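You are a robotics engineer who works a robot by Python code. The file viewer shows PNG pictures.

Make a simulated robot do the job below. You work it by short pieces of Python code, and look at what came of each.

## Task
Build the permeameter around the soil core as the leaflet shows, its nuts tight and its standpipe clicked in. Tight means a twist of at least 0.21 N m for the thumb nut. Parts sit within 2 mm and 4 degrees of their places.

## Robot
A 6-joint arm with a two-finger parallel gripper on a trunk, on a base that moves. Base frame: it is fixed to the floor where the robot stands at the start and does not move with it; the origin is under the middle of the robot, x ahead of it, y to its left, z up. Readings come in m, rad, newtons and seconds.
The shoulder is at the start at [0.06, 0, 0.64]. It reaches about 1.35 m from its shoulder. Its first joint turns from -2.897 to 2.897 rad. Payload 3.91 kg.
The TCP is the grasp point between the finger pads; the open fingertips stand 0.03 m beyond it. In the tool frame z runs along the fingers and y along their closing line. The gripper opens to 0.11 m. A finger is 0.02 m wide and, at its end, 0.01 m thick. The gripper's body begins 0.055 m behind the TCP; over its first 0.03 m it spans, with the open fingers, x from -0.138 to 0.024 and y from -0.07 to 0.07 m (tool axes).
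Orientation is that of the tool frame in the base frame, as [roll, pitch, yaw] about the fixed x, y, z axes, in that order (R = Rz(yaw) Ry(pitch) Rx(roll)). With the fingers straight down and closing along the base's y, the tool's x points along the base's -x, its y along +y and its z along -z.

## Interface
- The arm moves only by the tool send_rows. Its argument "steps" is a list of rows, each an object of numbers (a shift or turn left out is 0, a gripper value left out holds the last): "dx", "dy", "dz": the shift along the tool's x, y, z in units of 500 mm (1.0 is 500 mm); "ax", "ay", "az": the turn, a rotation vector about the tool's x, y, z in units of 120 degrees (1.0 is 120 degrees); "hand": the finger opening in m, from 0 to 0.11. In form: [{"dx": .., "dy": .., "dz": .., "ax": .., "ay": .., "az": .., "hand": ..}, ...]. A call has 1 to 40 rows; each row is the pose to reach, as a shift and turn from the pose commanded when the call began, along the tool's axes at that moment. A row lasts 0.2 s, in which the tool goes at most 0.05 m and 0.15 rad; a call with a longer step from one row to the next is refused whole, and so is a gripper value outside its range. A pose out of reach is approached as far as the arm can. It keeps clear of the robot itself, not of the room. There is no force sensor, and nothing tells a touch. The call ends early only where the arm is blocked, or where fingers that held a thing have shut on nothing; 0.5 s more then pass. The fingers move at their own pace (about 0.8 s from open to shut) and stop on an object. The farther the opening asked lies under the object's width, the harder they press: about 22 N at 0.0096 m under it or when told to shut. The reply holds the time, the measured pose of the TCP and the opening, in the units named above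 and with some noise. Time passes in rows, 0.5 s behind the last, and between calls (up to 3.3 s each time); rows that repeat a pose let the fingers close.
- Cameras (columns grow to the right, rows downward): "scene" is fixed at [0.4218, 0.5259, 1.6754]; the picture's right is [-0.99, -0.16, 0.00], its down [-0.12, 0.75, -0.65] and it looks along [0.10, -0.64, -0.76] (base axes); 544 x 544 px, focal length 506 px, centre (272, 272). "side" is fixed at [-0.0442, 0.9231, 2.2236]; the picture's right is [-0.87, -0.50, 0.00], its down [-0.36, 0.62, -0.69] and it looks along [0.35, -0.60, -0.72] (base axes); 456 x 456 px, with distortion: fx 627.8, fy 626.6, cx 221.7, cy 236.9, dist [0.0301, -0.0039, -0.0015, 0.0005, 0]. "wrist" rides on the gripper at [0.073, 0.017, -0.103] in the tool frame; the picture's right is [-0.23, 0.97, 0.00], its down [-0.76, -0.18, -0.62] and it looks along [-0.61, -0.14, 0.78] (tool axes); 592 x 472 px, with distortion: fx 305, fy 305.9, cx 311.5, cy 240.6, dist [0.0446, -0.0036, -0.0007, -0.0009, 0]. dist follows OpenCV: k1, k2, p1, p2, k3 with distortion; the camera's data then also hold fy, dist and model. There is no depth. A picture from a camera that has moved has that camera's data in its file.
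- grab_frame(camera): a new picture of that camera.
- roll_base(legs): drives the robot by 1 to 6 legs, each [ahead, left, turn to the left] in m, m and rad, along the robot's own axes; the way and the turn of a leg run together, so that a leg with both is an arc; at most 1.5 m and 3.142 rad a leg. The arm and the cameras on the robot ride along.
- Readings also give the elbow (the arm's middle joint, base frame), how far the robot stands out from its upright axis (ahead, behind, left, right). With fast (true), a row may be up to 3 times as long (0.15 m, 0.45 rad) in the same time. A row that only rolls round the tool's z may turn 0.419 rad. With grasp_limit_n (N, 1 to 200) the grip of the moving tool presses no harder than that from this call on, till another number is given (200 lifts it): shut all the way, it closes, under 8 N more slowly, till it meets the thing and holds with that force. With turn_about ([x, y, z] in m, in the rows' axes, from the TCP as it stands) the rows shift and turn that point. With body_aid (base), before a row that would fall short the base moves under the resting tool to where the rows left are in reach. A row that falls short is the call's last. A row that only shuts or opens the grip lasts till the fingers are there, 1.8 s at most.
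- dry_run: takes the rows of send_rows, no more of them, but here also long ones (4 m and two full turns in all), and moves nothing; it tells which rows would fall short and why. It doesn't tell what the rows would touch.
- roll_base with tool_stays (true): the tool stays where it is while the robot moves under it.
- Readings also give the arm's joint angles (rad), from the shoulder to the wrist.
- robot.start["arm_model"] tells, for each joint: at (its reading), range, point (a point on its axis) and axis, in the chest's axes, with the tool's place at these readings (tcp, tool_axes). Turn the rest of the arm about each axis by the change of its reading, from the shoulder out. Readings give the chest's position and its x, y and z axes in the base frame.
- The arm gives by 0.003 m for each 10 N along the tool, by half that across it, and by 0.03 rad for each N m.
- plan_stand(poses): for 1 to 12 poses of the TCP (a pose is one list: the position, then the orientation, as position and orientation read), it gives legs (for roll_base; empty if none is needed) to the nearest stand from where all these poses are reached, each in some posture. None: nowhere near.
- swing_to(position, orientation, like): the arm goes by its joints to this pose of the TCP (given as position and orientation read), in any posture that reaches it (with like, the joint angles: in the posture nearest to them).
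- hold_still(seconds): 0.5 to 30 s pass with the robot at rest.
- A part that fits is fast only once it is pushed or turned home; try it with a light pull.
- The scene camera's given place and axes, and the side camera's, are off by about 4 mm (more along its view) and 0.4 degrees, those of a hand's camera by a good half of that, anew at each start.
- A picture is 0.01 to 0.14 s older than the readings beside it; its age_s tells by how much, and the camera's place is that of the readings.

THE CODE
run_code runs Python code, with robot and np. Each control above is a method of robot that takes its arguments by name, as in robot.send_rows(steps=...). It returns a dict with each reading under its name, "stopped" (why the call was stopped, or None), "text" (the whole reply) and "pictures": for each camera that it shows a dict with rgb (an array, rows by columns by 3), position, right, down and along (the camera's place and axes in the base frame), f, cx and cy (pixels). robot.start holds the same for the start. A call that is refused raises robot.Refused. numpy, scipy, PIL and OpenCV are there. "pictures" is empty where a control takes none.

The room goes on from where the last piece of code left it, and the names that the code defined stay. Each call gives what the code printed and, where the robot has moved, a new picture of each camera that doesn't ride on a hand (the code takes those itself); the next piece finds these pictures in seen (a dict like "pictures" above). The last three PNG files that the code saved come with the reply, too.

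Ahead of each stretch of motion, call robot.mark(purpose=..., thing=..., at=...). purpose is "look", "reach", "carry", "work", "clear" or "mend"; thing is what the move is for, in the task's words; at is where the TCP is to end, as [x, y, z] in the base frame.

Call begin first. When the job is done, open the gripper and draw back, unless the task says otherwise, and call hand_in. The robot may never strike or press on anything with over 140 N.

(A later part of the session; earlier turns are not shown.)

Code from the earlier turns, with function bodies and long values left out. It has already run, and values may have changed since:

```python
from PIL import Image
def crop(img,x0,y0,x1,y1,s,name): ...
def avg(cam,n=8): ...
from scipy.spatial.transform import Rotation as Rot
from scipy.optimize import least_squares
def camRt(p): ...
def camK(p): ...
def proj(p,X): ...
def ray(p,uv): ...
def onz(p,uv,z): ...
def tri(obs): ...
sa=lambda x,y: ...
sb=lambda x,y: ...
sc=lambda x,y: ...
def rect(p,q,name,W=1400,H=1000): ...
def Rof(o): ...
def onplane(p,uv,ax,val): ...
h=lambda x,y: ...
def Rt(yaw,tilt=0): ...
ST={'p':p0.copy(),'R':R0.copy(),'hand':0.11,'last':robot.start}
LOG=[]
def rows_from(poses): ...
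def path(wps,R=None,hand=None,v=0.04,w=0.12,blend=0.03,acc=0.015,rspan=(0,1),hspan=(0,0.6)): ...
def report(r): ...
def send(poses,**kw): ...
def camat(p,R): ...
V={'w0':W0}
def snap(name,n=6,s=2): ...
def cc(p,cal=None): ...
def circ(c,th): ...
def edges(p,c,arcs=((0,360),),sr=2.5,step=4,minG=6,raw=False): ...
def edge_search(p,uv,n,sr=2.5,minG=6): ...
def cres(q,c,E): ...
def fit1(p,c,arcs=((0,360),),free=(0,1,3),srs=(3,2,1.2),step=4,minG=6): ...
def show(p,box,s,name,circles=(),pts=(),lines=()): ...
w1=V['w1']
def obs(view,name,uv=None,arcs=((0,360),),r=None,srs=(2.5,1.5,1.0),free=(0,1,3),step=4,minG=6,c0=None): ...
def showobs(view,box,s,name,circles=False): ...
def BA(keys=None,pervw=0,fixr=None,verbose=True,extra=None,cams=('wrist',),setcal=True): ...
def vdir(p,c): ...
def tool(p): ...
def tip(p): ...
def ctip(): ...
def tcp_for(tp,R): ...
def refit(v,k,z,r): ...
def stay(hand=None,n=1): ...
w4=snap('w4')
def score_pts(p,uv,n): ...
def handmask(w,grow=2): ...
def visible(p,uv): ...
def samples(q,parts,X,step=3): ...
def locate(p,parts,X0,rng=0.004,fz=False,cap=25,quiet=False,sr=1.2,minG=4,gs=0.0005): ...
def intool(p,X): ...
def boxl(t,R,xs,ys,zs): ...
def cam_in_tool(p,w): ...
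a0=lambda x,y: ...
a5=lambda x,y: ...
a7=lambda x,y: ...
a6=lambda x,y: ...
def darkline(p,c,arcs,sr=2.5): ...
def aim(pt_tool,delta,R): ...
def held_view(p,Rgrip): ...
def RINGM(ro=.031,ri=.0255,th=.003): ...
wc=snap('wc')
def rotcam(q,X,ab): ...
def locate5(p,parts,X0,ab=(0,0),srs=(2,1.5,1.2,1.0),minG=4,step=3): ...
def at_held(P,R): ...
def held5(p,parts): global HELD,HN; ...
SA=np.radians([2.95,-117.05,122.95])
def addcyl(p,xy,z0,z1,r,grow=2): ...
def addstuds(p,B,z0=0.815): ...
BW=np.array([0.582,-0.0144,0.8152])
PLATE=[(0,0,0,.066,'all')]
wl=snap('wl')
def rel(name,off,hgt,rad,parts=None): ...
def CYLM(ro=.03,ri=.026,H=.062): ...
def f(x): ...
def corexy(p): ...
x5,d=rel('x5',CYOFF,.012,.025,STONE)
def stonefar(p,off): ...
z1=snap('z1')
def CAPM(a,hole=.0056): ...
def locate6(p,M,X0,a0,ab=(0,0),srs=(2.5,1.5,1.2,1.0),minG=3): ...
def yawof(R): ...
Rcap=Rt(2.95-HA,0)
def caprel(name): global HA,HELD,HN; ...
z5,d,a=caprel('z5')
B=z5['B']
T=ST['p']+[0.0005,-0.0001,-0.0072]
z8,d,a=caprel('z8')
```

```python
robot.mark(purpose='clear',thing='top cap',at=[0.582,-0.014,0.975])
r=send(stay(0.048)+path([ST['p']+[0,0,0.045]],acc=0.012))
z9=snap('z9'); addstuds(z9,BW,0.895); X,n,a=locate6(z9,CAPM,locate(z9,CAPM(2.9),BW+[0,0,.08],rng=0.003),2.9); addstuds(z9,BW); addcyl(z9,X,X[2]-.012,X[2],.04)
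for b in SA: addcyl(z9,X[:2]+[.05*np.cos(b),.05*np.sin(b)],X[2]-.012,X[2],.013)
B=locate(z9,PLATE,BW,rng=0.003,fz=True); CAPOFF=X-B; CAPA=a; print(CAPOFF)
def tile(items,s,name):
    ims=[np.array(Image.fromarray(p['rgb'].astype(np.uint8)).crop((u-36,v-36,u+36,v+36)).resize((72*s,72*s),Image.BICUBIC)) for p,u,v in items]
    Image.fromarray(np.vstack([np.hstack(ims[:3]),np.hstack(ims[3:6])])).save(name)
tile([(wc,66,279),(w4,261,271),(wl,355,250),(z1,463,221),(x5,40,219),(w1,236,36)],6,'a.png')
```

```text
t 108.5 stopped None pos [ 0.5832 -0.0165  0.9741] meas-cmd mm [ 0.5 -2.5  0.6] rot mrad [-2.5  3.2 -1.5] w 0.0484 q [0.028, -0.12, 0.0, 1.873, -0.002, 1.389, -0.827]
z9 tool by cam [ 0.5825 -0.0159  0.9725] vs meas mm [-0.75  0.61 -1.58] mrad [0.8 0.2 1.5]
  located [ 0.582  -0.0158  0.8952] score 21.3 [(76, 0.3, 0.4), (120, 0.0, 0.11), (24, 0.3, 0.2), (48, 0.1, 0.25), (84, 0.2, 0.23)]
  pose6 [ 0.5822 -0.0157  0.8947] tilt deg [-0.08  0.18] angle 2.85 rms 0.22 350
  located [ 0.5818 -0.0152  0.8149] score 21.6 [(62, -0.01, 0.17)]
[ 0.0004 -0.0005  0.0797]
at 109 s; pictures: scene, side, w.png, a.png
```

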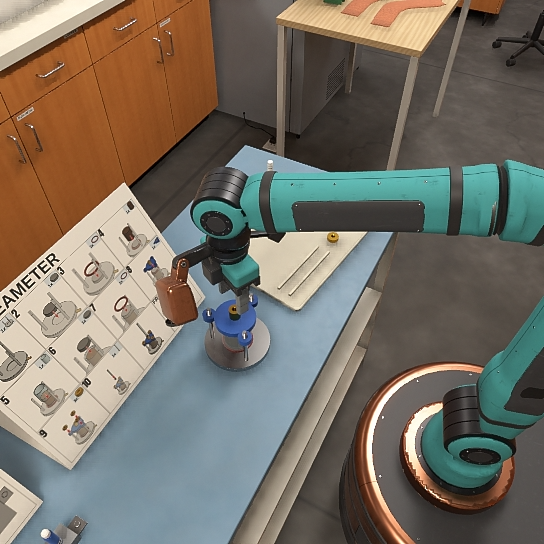

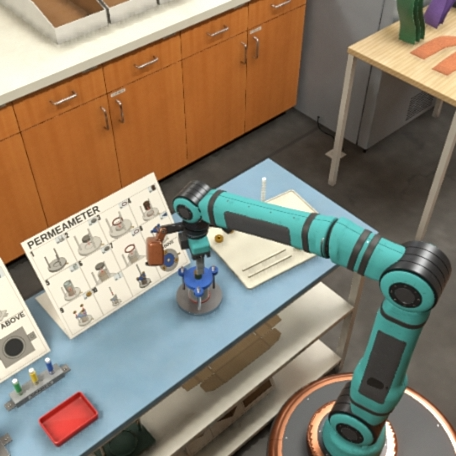

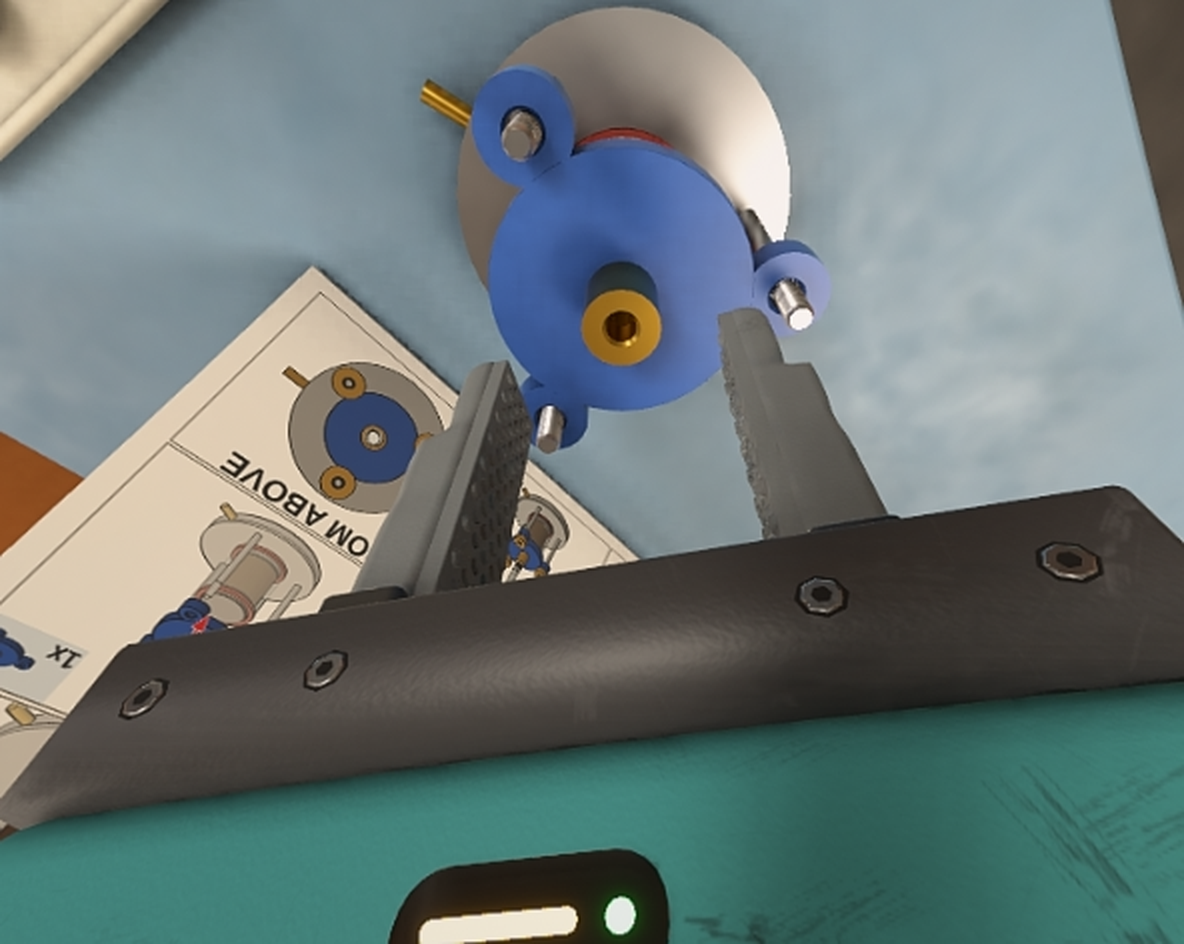

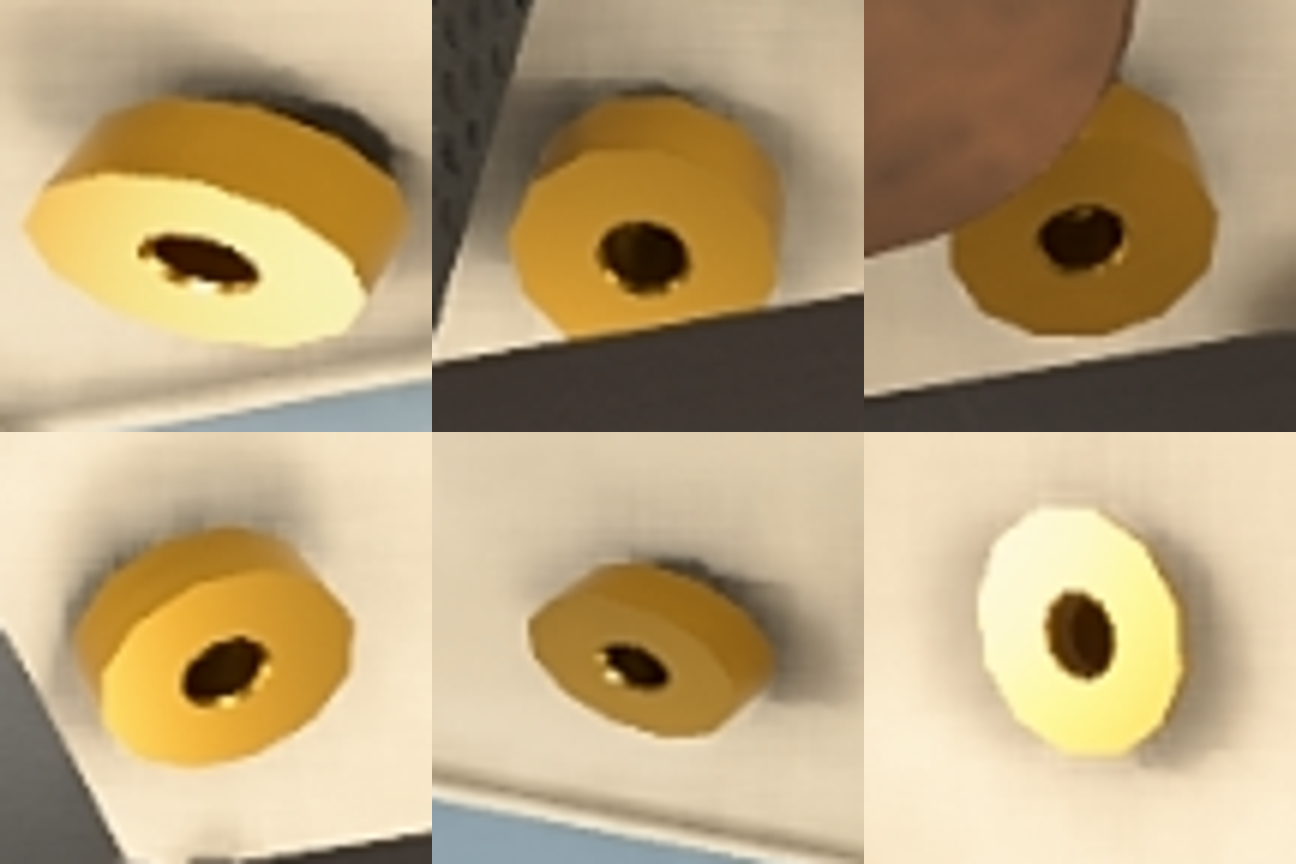

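```python
NUT=[(0,0,0,.01368,'all'),(0,0,-.010,.01368,('near',60))]
def phase(p,X,arcs=None):
    q=cc(p); uv,n,_=samples(q,[(0,0,0,.01368,arcs or 'all')],X,1); ok=visible(p,uv); E=edge_search(p,uv[ok],n[ok],1.5,8)
    P=onz(q,E,X[2])[:,:2]-X[:2]; th=np.arctan2(P[:,1],P[:,0]); rr=np.hypot(*P.T)
    A=np.c_[np.ones_like(th),np.cos(th),np.sin(th),np.cos(2*th),np.sin(2*th),np.cos(12*th),np.sin(12*th)]
    s=least_squares(lambda c:(A@c-rr)*1000,np.r_[.0137,np.zeros(6)],loss='cauchy',f_scale=.15,x_scale=1e-3).x
    return (np.degrees(np.arctan2(s[6],s[5]))/12+15)%30, np.hypot(s[5],s[6])*1000   # direction of a flat's normal
for nm,X0,vs in[('nut1',(0.645,-0.2365,.82),['wb','wc','x5','wn','w1']),('nut2',(0.6374,-0.2885,.82),['w4','wk','x5','w2']),('nut3',(0.418,-0.333,.82),['z1','w1'])]:
    for v in vs:
        p=dict(V[v]); p['mask']=handmask(p['w']); X=locate(p,NUT,X0,rng=0.003,quiet=True); Xz=locate(p,NUT,X,rng=0,fz=True); print(nm,v,X,np.round(phase(p,X),2))
```

```text
located [ 0.647  -0.2378  0.8193] score 21.8 [(120, -0.1, 0.25), (40, 0.2, 0.17)]
nut1 wb [ 0.646  -0.2378  0.82  ] [6.87 0.18]
  located [ 0.6461 -0.2371  0.8197] score 23.4 [(120, -0.11, 0.23), (40, 0.39, 0.19)]
nut1 wc [ 0.6456 -0.2372  0.82  ] [6.52 0.18]
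  located [ 0.6452 -0.2378  0.8184] score 18.6 [(108, -0.1, 0.23), (40, 0.2, 0.36)]
nut1 x5 [ 0.6444 -0.2363  0.82  ] [8.06 0.13]
  located [ 0.6456 -0.2378  0.8185] score 19.1 [(112, -0.09, 0.24), (40, 0.11, 0.31)]
nut1 wn [ 0.6448 -0.2364  0.82  ] [7.64 0.19]
  located [ 0.6459 -0.2357  0.8188] score 22.2 [(119, -0.0, 0.2), (40, 0.05, 0.34)]
nut1 w1 [ 0.6451 -0.2358  0.82  ] [5.73 0.16]
  located [ 0.6373 -0.2887  0.8184] score 18.6 [(79, -0.1, 0.31), (40, 0.1, 0.22)]
nut2 w4 [ 0.6364 -0.2882  0.82  ] [23.42  0.2 ]
  located [ 0.6372 -0.2895  0.8198] score 20.5 [(116, -0.02, 0.26), (40, 0.15, 0.44)]
nut2 wk [ 0.6371 -0.2896  0.82  ] [23.26  0.18]
  located [ 0.6362 -0.2905  0.8178] score 20.3 [(116, -0.1, 0.26), (38, 0.1, 0.12)]
nut2 x5 [ 0.6351 -0.2879  0.82  ] [24.72  0.16]
  located [ 0.638  -0.2891  0.8181] score 18.9 [(55, -0.1, 0.23), (36, 0.2, 0.21)]
nut2 w2 [ 0.6367 -0.2884  0.82  ] [25.82  0.19]
  located [ 0.4177 -0.3338  0.8179] score 23.9 [(93, -0.1, 0.24), (38, 0.2, 0.22)]
nut3 z1 [ 0.4182 -0.3357  0.82  ] [17.23  0.17]
  located [ 0.417  -0.3321  0.8212] score 21.9 [(120, -0.01, 0.22), (40, 0.21, 0.41)]
nut3 w1 [ 0.417  -0.3324  0.82  ] [18.49  0.18]
at 109 s; pictures: none, as the robot has not moved
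```

```python
Rn=Rt(127,0); N1=np.array([0.6458,-0.2373,0.819])
robot.mark(purpose='reach',thing='first thumb nut',at=[0.6458,-0.2373,0.84])
r=send(path([tcp_for((0.60,-0.08,0.948),Rn),tcp_for((0.645,-0.237,0.93),Rn),tcp_for((0.645,-0.237,0.833),Rn)],Rn,v=0.04,acc=0.013,blend=0.04,rspan=(0,0.85),w=0.145))
n1=snap('n1'); X=locate(n1,NUT,N1,rng=0.004,fz=True); d=X-tip(n1); print(d,phase(n1,X),yawof(tool(n1)[1]))
```

```text
t 112.0 stopped None pos [ 0.6472 -0.2372  0.8626] meas-cmd mm [ 2.2 -0.2 -0.4] rot mrad [-0.2 -4.7 -3. ] w 0.0484 q [0.386, 0.094, 0.0, 1.847, 0.0, 1.194, -2.601]
n1 tool by cam [ 0.6465 -0.2383  0.8631] vs meas mm [-0.74 -1.12  0.46] mrad [-3.7  2.1  2.5]
  located [ 0.6468 -0.2368  0.82  ] score 22.4 [(119, -0.0, 0.3), (40, 0.2, 0.24)]
[ 0.0003  0.0016 -0.0131] (np.float64(7.539912147123579), np.float64(0.18132722917848174)) 126.97354812674008
at 112 s; pictures: scene, side, w.png
```

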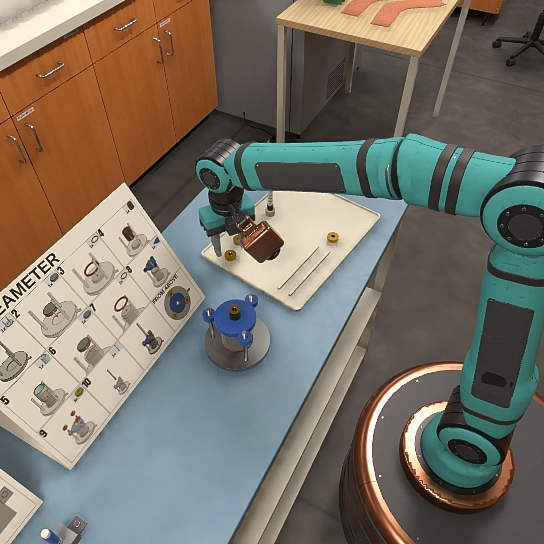

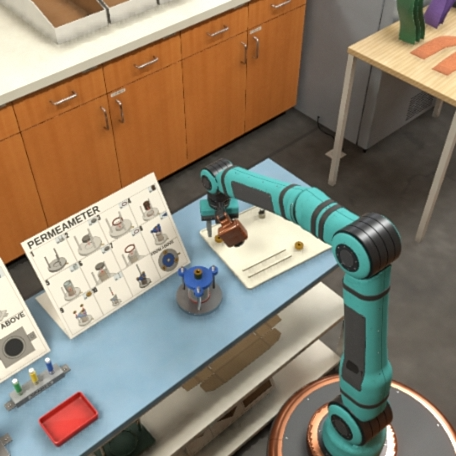

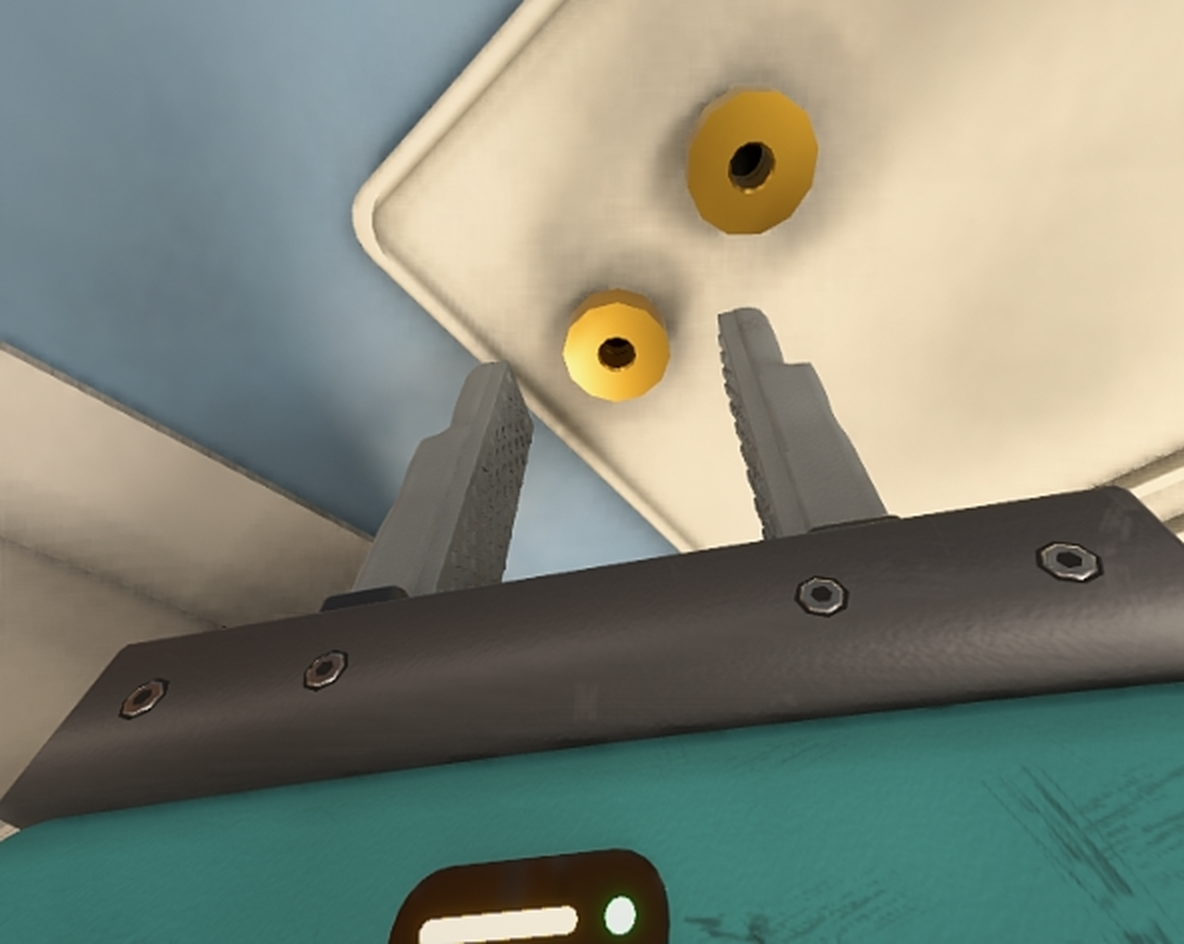

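```python
NUT=[(0,0,0,.01365,'all'),(0,0,-.0102,.01365,('near',60))]
T=ST['p']+[0.0002,0.0011,-0.0136-0.0095]
r=send(path([T],acc=0.006,hand=0.04,hspan=(0,1)))
n2=snap('n2'); X=locate(n2,NUT,X,rng=0.003,fz=True); d=X-tip(n2); print(d,intool(n2,X))
```

```text
t 113.0 stopped None pos [ 0.6452 -0.2371  0.8405] meas-cmd mm [ 0.  -1.2  0.6] rot mrad [-0.2 -4.7 -3. ] w 0.0402 q [0.384, 0.103, 0.0, 1.878, 0.0, 1.154, -2.599]
n2 tool by cam [ 0.6458 -0.2374  0.8403] vs meas mm [ 0.62 -0.27 -0.19] mrad [-3.2 -0.4  2.5]
  located [ 0.6474 -0.2371  0.8194] score 21.7 [(119, -0.09, 0.33), (40, 0.41, 0.33)]
[0.0015 0.0003 0.0091] [ 0.0007 -0.0014  0.0209]
at 113 s; pictures: scene, side, w.png
```

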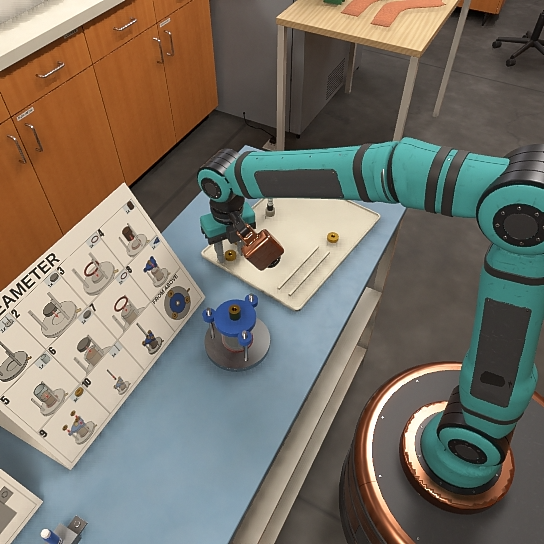

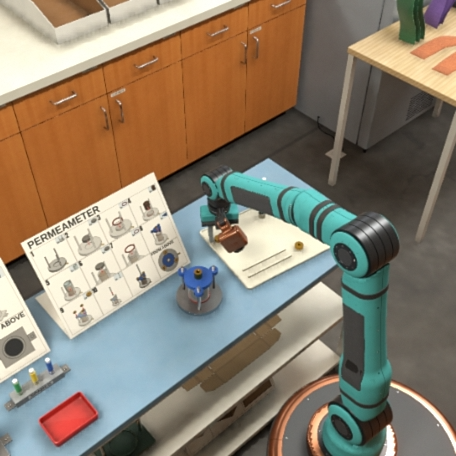

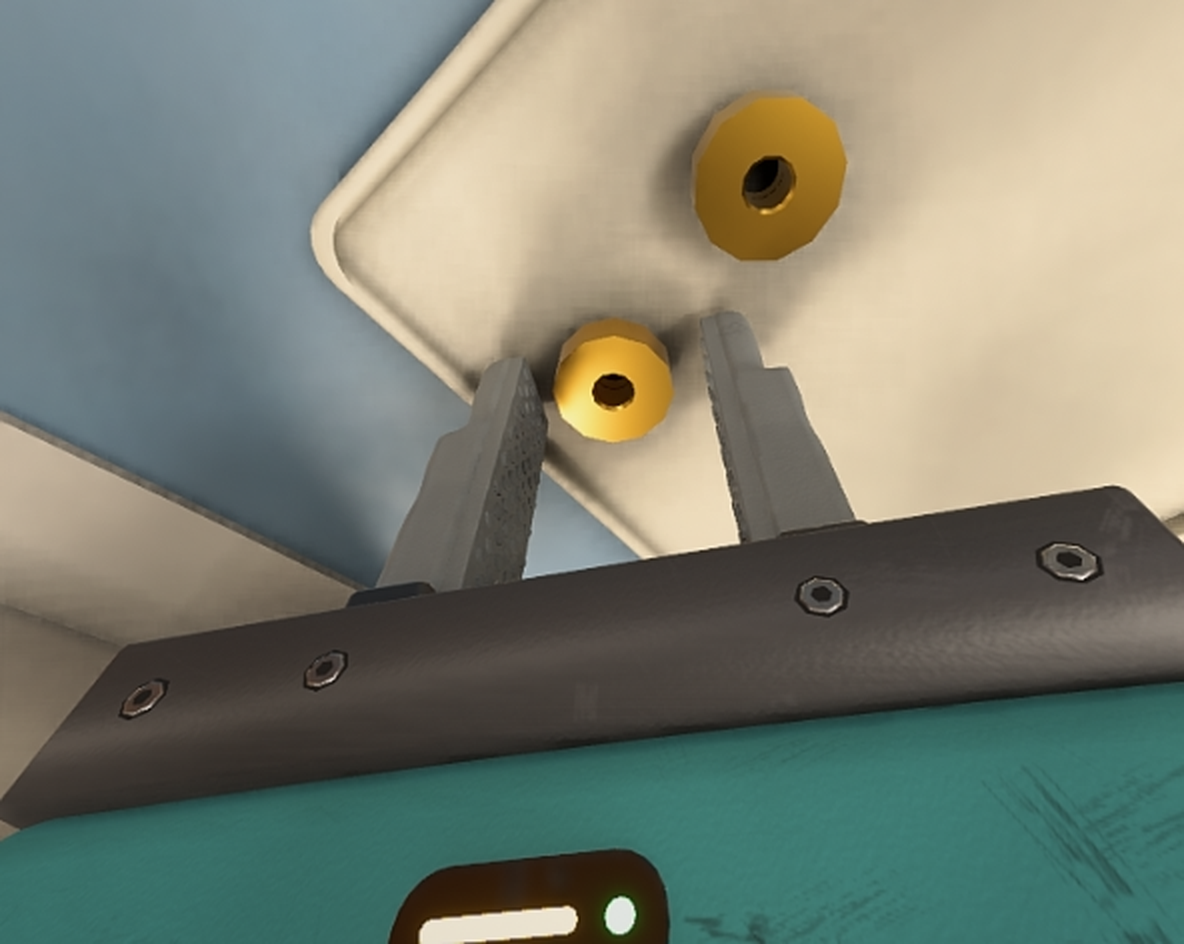

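```python
T=ST['p']+[0.0008,0,0]
r=send([(T,Rn,None),(T,Rn,0.019)])
n3=snap('n3'); X=locate(n3,NUT,X,rng=0.003,fz=True); HELD=intool(n3,X); HN=np.array([0,0,-1.]); print(HELD); 
Xf=locate(n3,NUT,[X[0],X[1],tip(n3)[2]+0.0095],rng=0.001); print(intool(n3,Xf))
assert 0.024<r['width']<0.029 and abs(HELD[0])<0.002
def stud(i,B=None): B=BW if B is None else B; return B+[.05*np.cos(SA[i]),.05*np.sin(SA[i]),.097]
Rs=Rt(165,0); S=stud(0)
robot.mark(purpose='carry',thing='first thumb nut',at=[float(S[0]),float(S[1]),0.94])
r=send(path([ST['p']+[0,0,0.07],at_held((0.643,-0.18,0.95),Rs),at_held((S[0]-.0008,S[1]-.0008,0.952),Rs),at_held((S[0]-.0008,S[1]-.0008,0.932),Rs)],Rs,v=0.035,acc=0.011,blend=0.03,rspan=(0.2,0.9)))
NUTS={}
def cell(p,verbose=True,held=False):
    """base centre in this picture's frame, from the plate and from the cap"""
    def masks(B):
        p['mask']=handmask(p['w']); addstuds(p,B,B[2]+.08)
        for i,z in NUTS.items(): addcyl(p,stud(i,B),B[2]+z-.014,B[2]+z,.0145)
        if held: t,R=tool(p); X=t+R@HELD; addcyl(p,X,X[2]-.014,X[2],.0145)
    masks(BW); Xc=locate(p,CAPM(CAPA),BW+CAPOFF,rng=0.003,fz=True,quiet=True); masks(Xc-CAPOFF); p['dbg']=[]
    Xc=locate(p,CAPM(CAPA),Xc,rng=0,fz=True,quiet=True); p['cap6']=locate6(p,CAPM,Xc,CAPA)
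    addstuds(p,Xc-CAPOFF); addcyl(p,Xc,Xc[2]-.012,Xc[2],.04); addcyl(p,Xc,Xc[2]-.08,Xc[2],.031); addcyl(p,Xc,Xc[2],Xc[2]+.022,.011)
    for b in SA: addcyl(p,Xc[:2]+[.05*np.cos(b),.05*np.sin(b)],Xc[2]-.012,Xc[2],.013)
    B=locate(p,PLATE,Xc-CAPOFF,rng=0.001,fz=True,quiet=not verbose); print('  base by plate',B,'cap-implied minus that mm',np.round((Xc-CAPOFF-B)*1000,2))
    p['Bp']=B; p['Bc']=Xc-CAPOFF; p['B']=(B+2*(Xc-CAPOFF))/3; p['mask']=handmask(p['w']); return p['B']
n4=snap('n4'); B=cell(n4,held=True); t,R=tool(n4); X=locate(n4,NUT,t+R@HELD,rng=0.001,fz=True); print(intool(n4,X)); d=t+R@(HELD+[0,0,.014])-stud(0,B); print('nut bottom - stud top',d*1000)
show(n4,(140,20,480,300),3.4,'w.png',pts=n4['dbg'])
```

```text
t 113.7 stopped None pos [ 0.646  -0.2369  0.8415] meas-cmd mm [ 0.  -1.   1.6] rot mrad [ 1.4 -3.5 -3. ] w 0.026 q [0.384, 0.105, 0.0, 1.876, 0.0, 1.155, -2.599]
n3 tool by cam [ 0.6446 -0.2378  0.8412] vs meas mm [-1.35 -0.94 -0.33] mrad [-2.1  0.9  4.2]
  located [ 0.6449 -0.238   0.8202] score 21.5 [(76, -0.1, 0.3), (37, 0.3, 0.35)]
[ 0.0003 -0.0001  0.0209]
  located [ 0.645  -0.2382  0.8207] score 21.4 [(76, -0.01, 0.31), (37, 0.4, 0.35)]
[ 0.0005 -0.0001  0.0205]
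t 116.8 stopped None pos [ 0.6315 -0.0126  0.9532] meas-cmd mm [0.7 0.  0.3] rot mrad [-1.6 -3.7 -3.2] w 0.0263 q [0.023, -0.038, 0.0, 1.829, 0.0, 1.346, -2.901]
n4 tool by cam [ 0.6298 -0.0143  0.9521] vs meas mm [-1.67 -1.74 -1.12] mrad [ 0.4 -0.4  1.5]
  pose6 [ 0.5824 -0.0156  0.8952] tilt deg [-0.05 -0.23] angle 2.85 rms 0.23 233
  located [ 0.582  -0.0151  0.8154] score 24.7 [(64, 0.0, 0.16)]
  base by plate [ 0.582  -0.0151  0.8154] cap-implied minus that mm [-0.11  0.05 -0.09]
  located [ 0.63   -0.0143  0.9307] score 23.4 [(81, -0.09, 0.29), (37, 0.21, 0.42)]
[ 0.0001 -0.0001  0.0214]
nut bottom - stud top [-1.5995 -1.9062  4.7936]
at 117 s; pictures: scene, side, w.png
```

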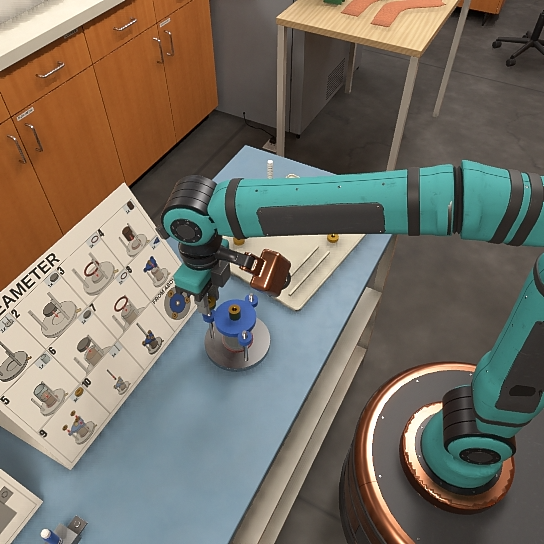

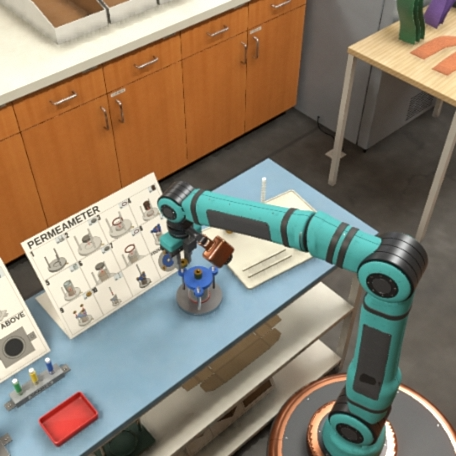

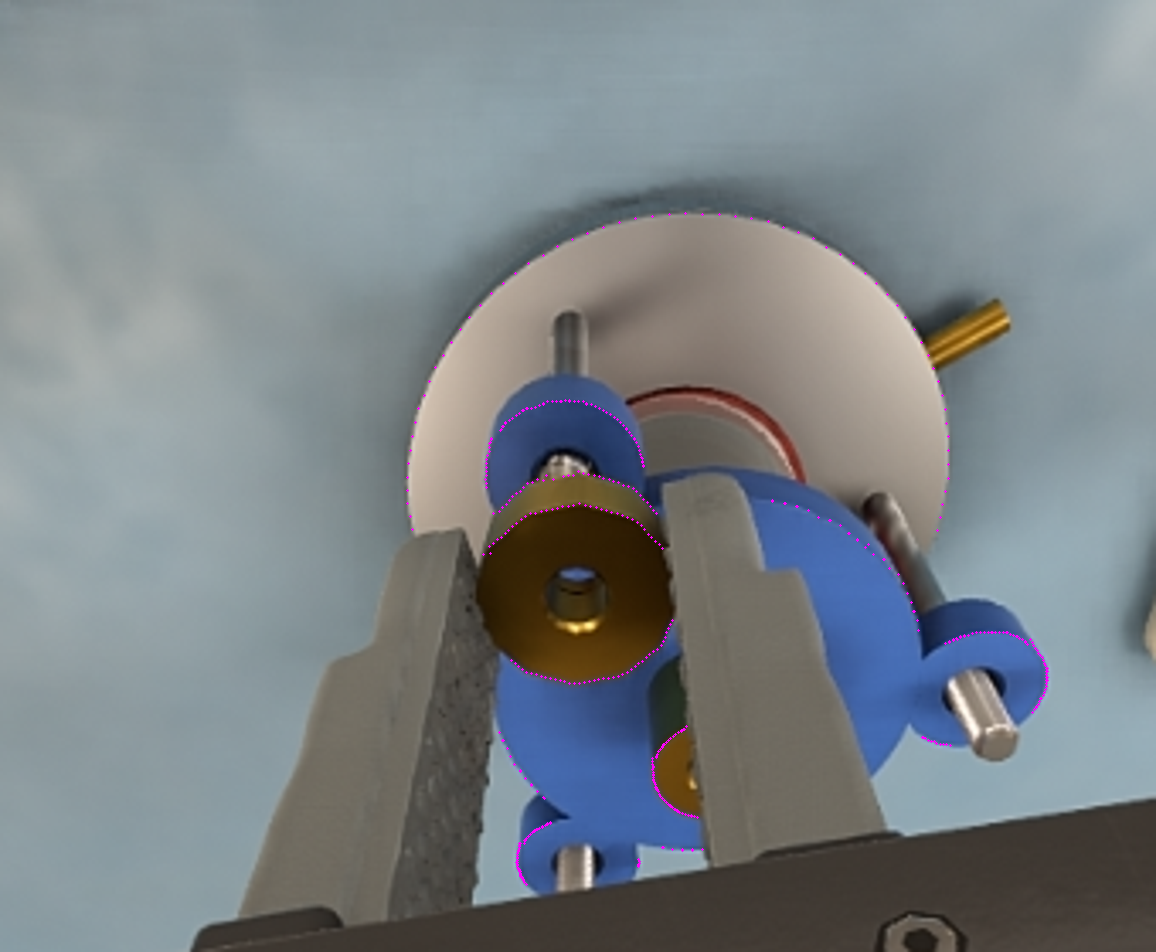

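```python
HELD=np.array([0.0002,-0.0001,0.0211])
def nutrel(name,i,fit=True):
    p=snap(name); B=cell(p,False,held=True); t,R=tool(p); X=t+R@HELD
    if fit: Xf=locate(p,NUT,X,rng=0.001,fz=True,quiet=True); p['Xn']=Xf; print('  nut in tool',intool(p,Xf),'fitted nut top - plate',np.round((Xf-stud(i,B)+[0,0,.097])*1000,2))
    d=t+R@(HELD+[0,0,.014])-stud(i,B); print('  nut bottom - stud top mm',np.round(d*1000,2),'gap to lug',round(d[2]*1000+17,2)); crop(p['rgb'],190,70,450,290,4,'w.png'); return p,d
T=ST['p']+[0.0013,0.0013,-0.0032]
r=send([(T+[0,0,.0015],Rs,None),(T,Rs,None)])
n5,d=nutrel('n5',0)
```

```text
t 117.4 stopped None pos [ 0.6318 -0.0132  0.9515] meas-cmd mm [-0.3 -1.9  1.8] rot mrad [-1.4 -2.7 -3.2] w 0.0263 q [0.021, -0.035, 0.0, 1.829, 0.0, 1.344, -2.899]
n5 tool by cam [ 0.6318 -0.0126  0.9495] vs meas mm [ 0.05  0.61 -2.05] mrad [ 0.8 -0.7  1.7]
  pose6 [ 0.5825 -0.0149  0.8939] tilt deg [-0.04 -0.19] angle 2.87 rms 0.21 217
  base by plate [ 0.5822 -0.0144  0.8141] cap-implied minus that mm [-0.13  0.03 -0.1 ]
  nut in tool [ 0.0002 -0.0001  0.0212] fitted nut top - plate [  0.06  -0.76 114.15]
  nut bottom - stud top mm [ 0.14 -0.79  3.28] gap to lug 20.28
at 117 s; pictures: scene, side, w.png
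```

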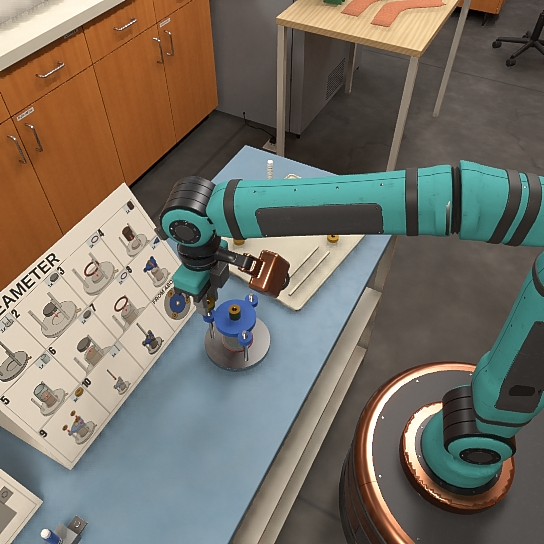

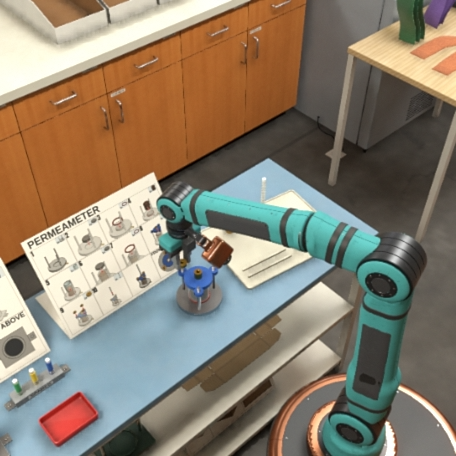

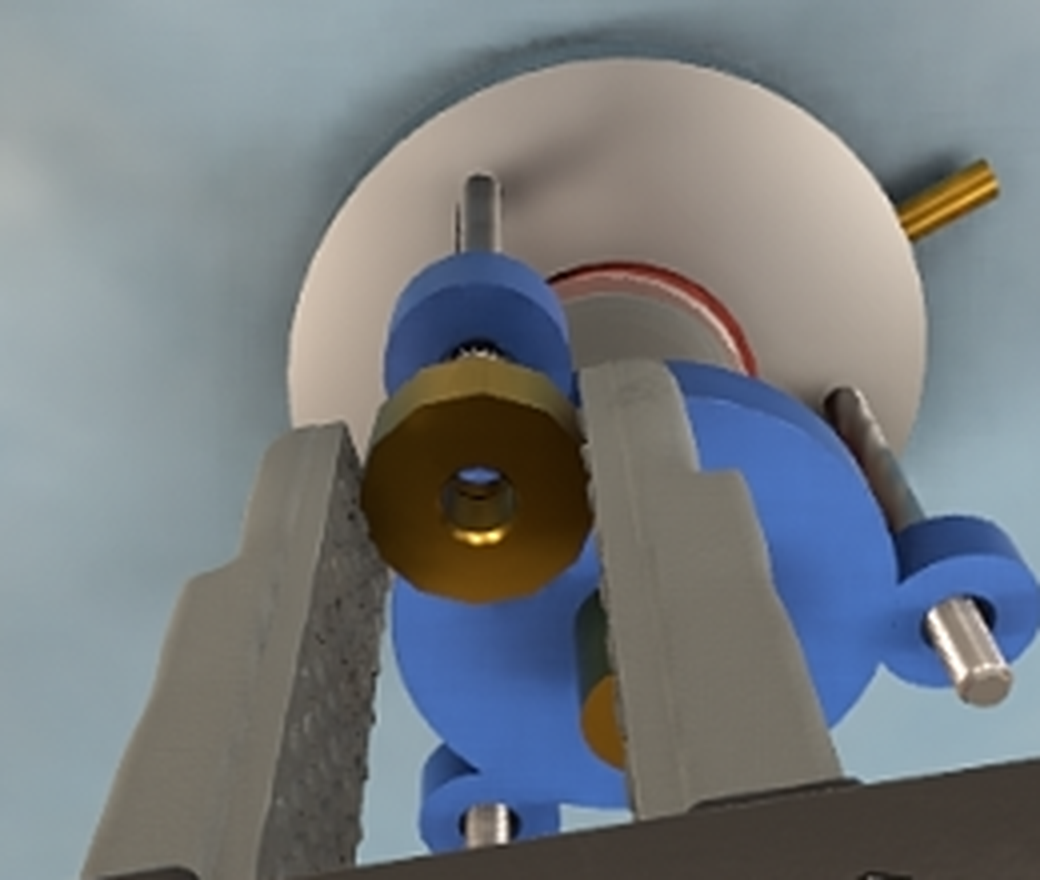

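```python
T=ST['p']+[0,0.0006,-0.0075]
r=send([(T+[0,0,z],Rs,None) for z in(0.0062,0.004,0.002,0)])
n6,d=nutrel('n6',0)
if d[2]<-0.003:
    T=ST['p']+[-d[0]*.5,-d[1]*.5,-0.005]
    r=send([(T+[0,0,z],Rs,None) for z in(0.0025,0)])
    n7,d=nutrel('n7',0)
```

```text
t 118.6 stopped None pos [ 0.6333 -0.0112  0.9429] meas-cmd mm [ 1.2 -0.5  0.7] rot mrad [-1.3  1.4 -2.2] w 0.0256 q [0.017, -0.033, 0.0, 1.84, -0.002, 1.332, -2.896]
n6 tool by cam [ 0.6321 -0.0114  0.9429] vs meas mm [-1.21 -0.17 -0.01] mrad [ 1.2 -3.   2.8]
  pose6 [ 0.5828 -0.0151  0.8951] tilt deg [ 0.02 -0.13] angle 3.03 rms 0.21 188
  base by plate [ 0.5825 -0.0145  0.8154] cap-implied minus that mm [-0.13 -0.08 -0.15]
  nut in tool [-0.0005 -0.0002  0.0221] fitted nut top - plate [ -0.61   0.94 105.4 ]
  nut bottom - stud top mm [ 0.05  0.66 -4.55] gap to lug 12.45
t 119.4 stopped None pos [ 0.6328 -0.0123  0.9373] meas-cmd mm [ 0.7 -1.2  0.1] rot mrad [-0.8 -0.8 -2.2] w 0.0256 q [0.019, -0.031, 0.0, 1.85, 0.0, 1.319, -2.897]
n7 tool by cam [ 0.6337 -0.0126  0.9378] vs meas mm [ 0.91 -0.26  0.45] mrad [-1.1 -2.   2.8]
  pose6 [ 0.5842 -0.0158  0.8958] tilt deg [-0.07 -0.18] angle 2.93 rms 0.22 142
  base by plate [ 0.5838 -0.0153  0.8159] cap-implied minus that mm [-0.07  0.07  0.06]
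  nut in tool [-0.0004 -0.0002  0.0221] fitted nut top - plate [-0.26  0.41 99.75]
  nut bottom - stud top mm [  0.37   0.13 -10.26] gap to lug 6.74
at 119 s; pictures: scene, side, w.png
```

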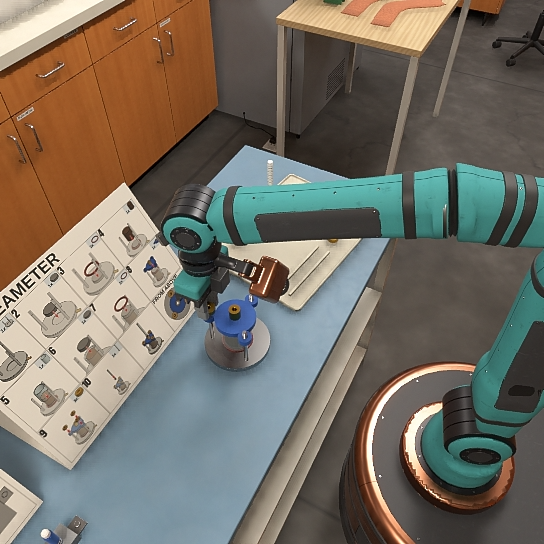

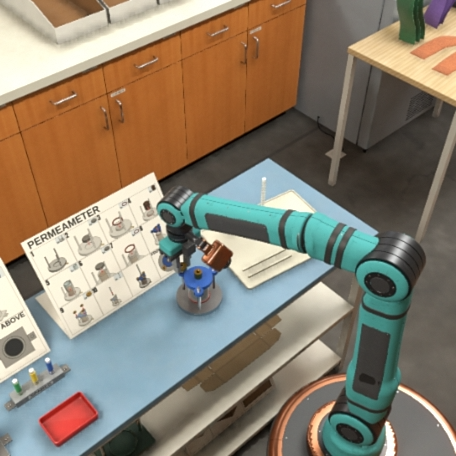

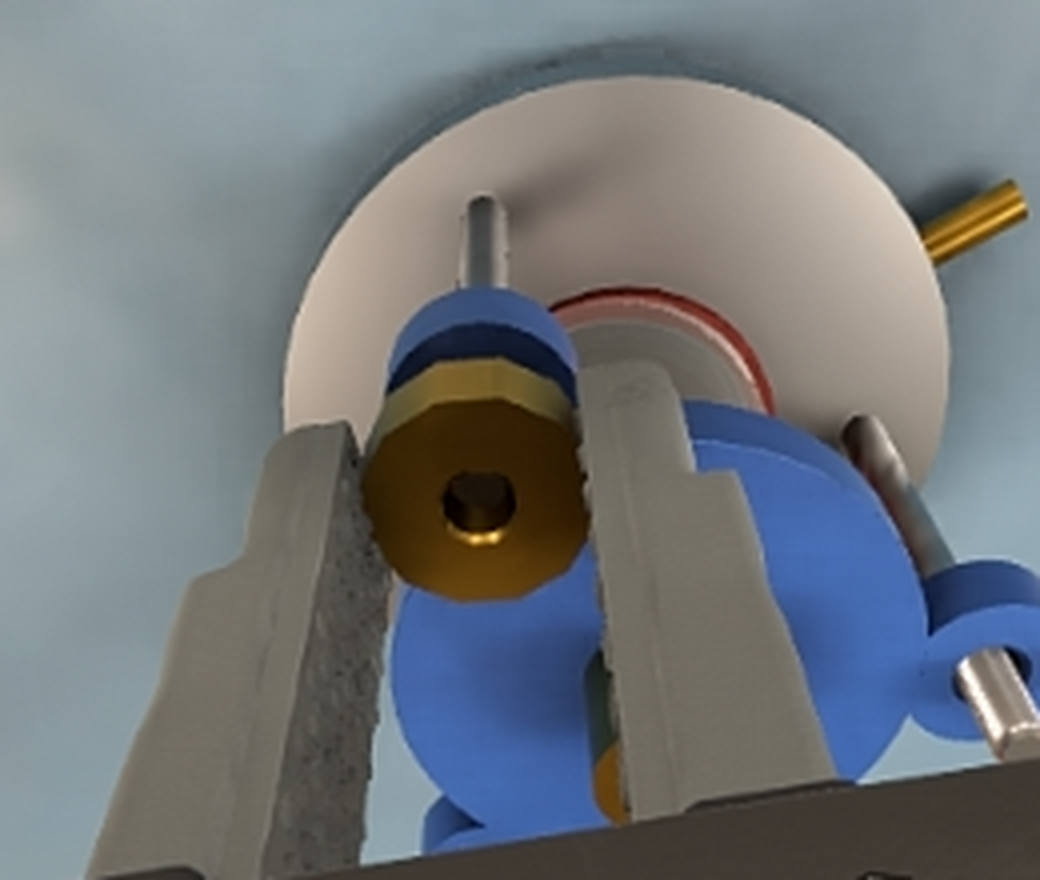

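```python
T=ST['p']+[0,0,-0.006]
r=send([(T+[0,0,z],Rs,None) for z in(0.004,0.002,0)])
n8,d=nutrel('n8',0)
```

```text
t 120.1 stopped None pos [ 0.6323 -0.012   0.936 ] meas-cmd mm [ 0.2 -0.9  4.8] rot mrad [-1.8 -0.6 -2.2] w 0.0258 q [0.017, -0.03, 0.0, 1.852, -0.003, 1.316, -2.896]
n8 tool by cam [ 0.6325 -0.0119  0.9356] vs meas mm [ 0.2   0.07 -0.44] mrad [-1.  -1.5  0.9]
  pose6 [ 0.5834 -0.0151  0.8959] tilt deg [-0.09 -0.43] angle 2.91 rms 0.22 119
  base by plate [ 0.583  -0.0146  0.816 ] cap-implied minus that mm [-0.12 -0.01  0.  ]
  nut in tool [ 0.0001 -0.0001  0.0213] fitted nut top - plate [-0.22  0.04 98.3 ]
  nut bottom - stud top mm [ -0.09   0.01 -12.52] gap to lug 4.48
at 120 s; pictures: scene, side, w.png
```

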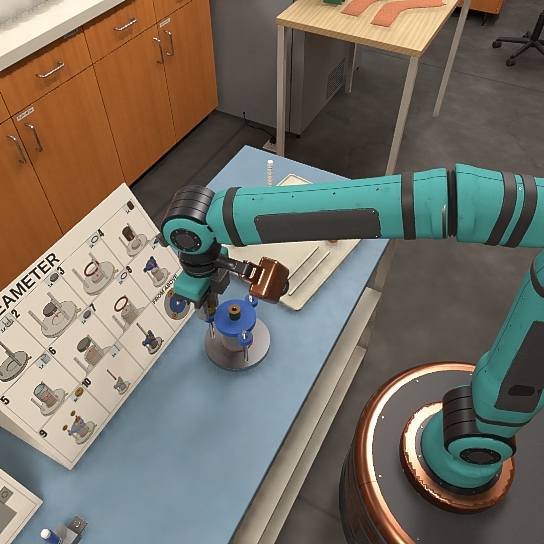

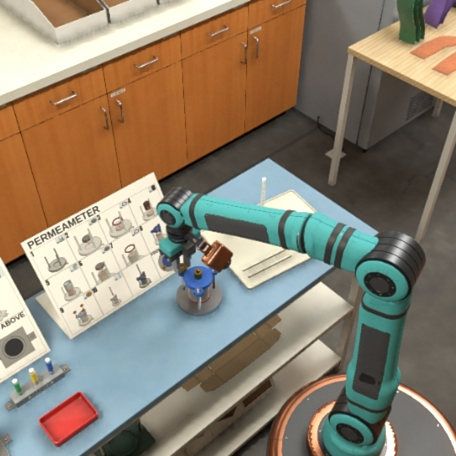

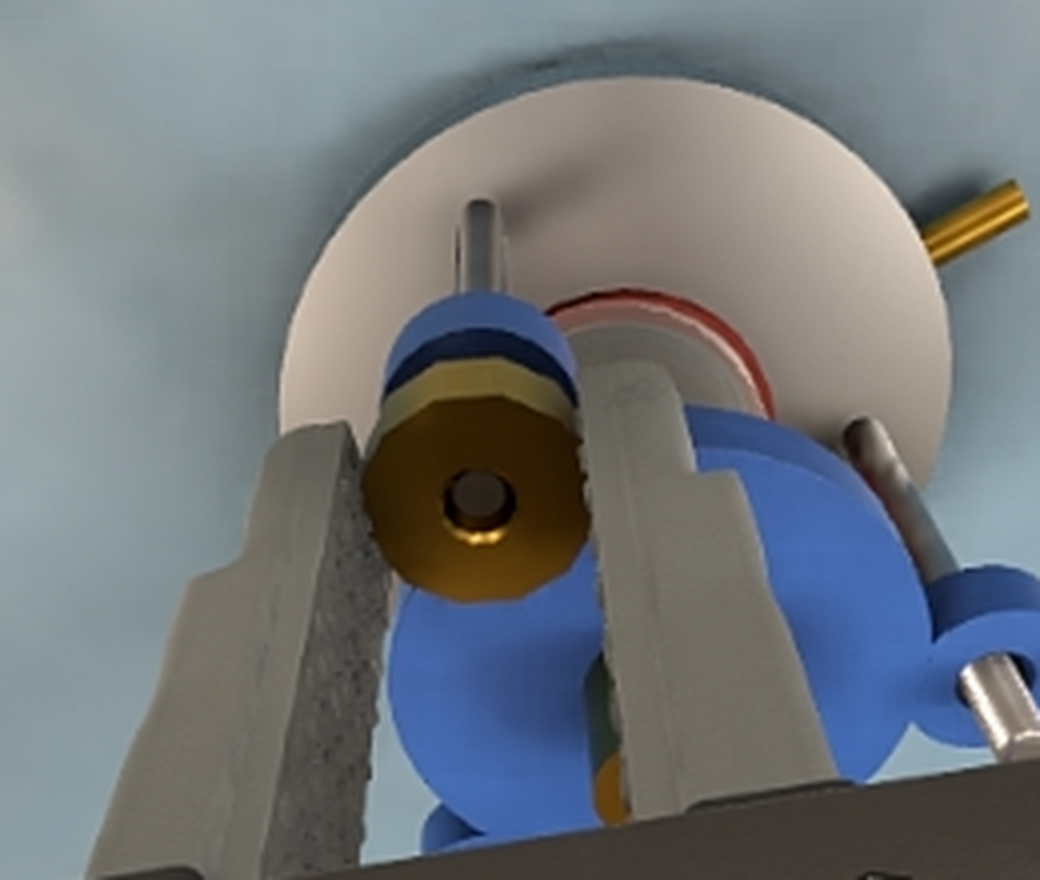

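```python
def roll_rows(deg,step=22.5,dp=(0,0,0),hand=None,start=0.,p0=(0,0,0),ease=True):
    n=int(np.ceil(abs(deg)/step+(1 if ease else 0))); sp=np.ones(n)
    if ease and n>2: sp[0]=sp[-1]=0.5
    u=np.cumsum(sp)/sp.sum(); return [(start+deg*k,np.array(p0)+np.array(dp)*k,hand) for k in u]
def send_roll(L,**kw):
    """L: (clockwise degrees, base-frame shift, hand) from the commanded pose"""
    rows=[]
    for a,dp,hd in L:
        d=ST['R'].T@np.array(dp,float)/0.5; row=dict(dx=float(d[0]),dy=float(d[1]),dz=float(d[2]),az=float(a/120))
        if hd is not None: row['hand']=float(hd); ST['hand']=hd
        rows.append(row)
    r=robot.send_rows(steps=rows,**kw)
    ST['p']=ST['p']+np.array(L[-1][1],float); ST['R']=ST['R']@Rot.from_euler('z',L[-1][0],degrees=True).as_matrix(); ST['last']=r
    LOG.append((ST['p'].copy(),ST['R'].copy(),{k:v for k,v in r.items() if k!='pictures'})); report(r)
    if r['stopped']: print(r['text'])
    return r
robot.mark(purpose='work',thing='first thumb nut',at=[float(v) for v in ST['p']])
r=send_roll(roll_rows(162))
n9,d=nutrel('n9',0)
```

```text
t 122.4 stopped None pos [ 0.6331 -0.0117  0.934 ] meas-cmd mm [ 1.  -0.6  2.8] rot mrad [-2.6 -0.1  1.2] w 0.0253 q [0.017, -0.028, 0.0, 1.854, -0.003, 1.314, -0.072]
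n9 tool by cam [ 0.6318 -0.0114  0.9344] vs meas mm [-1.33  0.33  0.4 ] mrad [0.2 0.6 1.7]
  pose6 [ 0.5817 -0.0144  0.8954] tilt deg [0.19 0.12] angle 2.99 rms 0.14 208
  base by plate [ 0.5819 -0.0134  0.8139] cap-implied minus that mm [-0.49 -0.46  1.67]
  nut in tool [ 0.0004 -0.0001  0.0206] fitted nut top - plate [-0.13 -0.38 98.79]
  nut bottom - stud top mm [  0.1   -0.4  -12.72] gap to lug 4.28
at 122 s; pictures: scene, side, w.png
```

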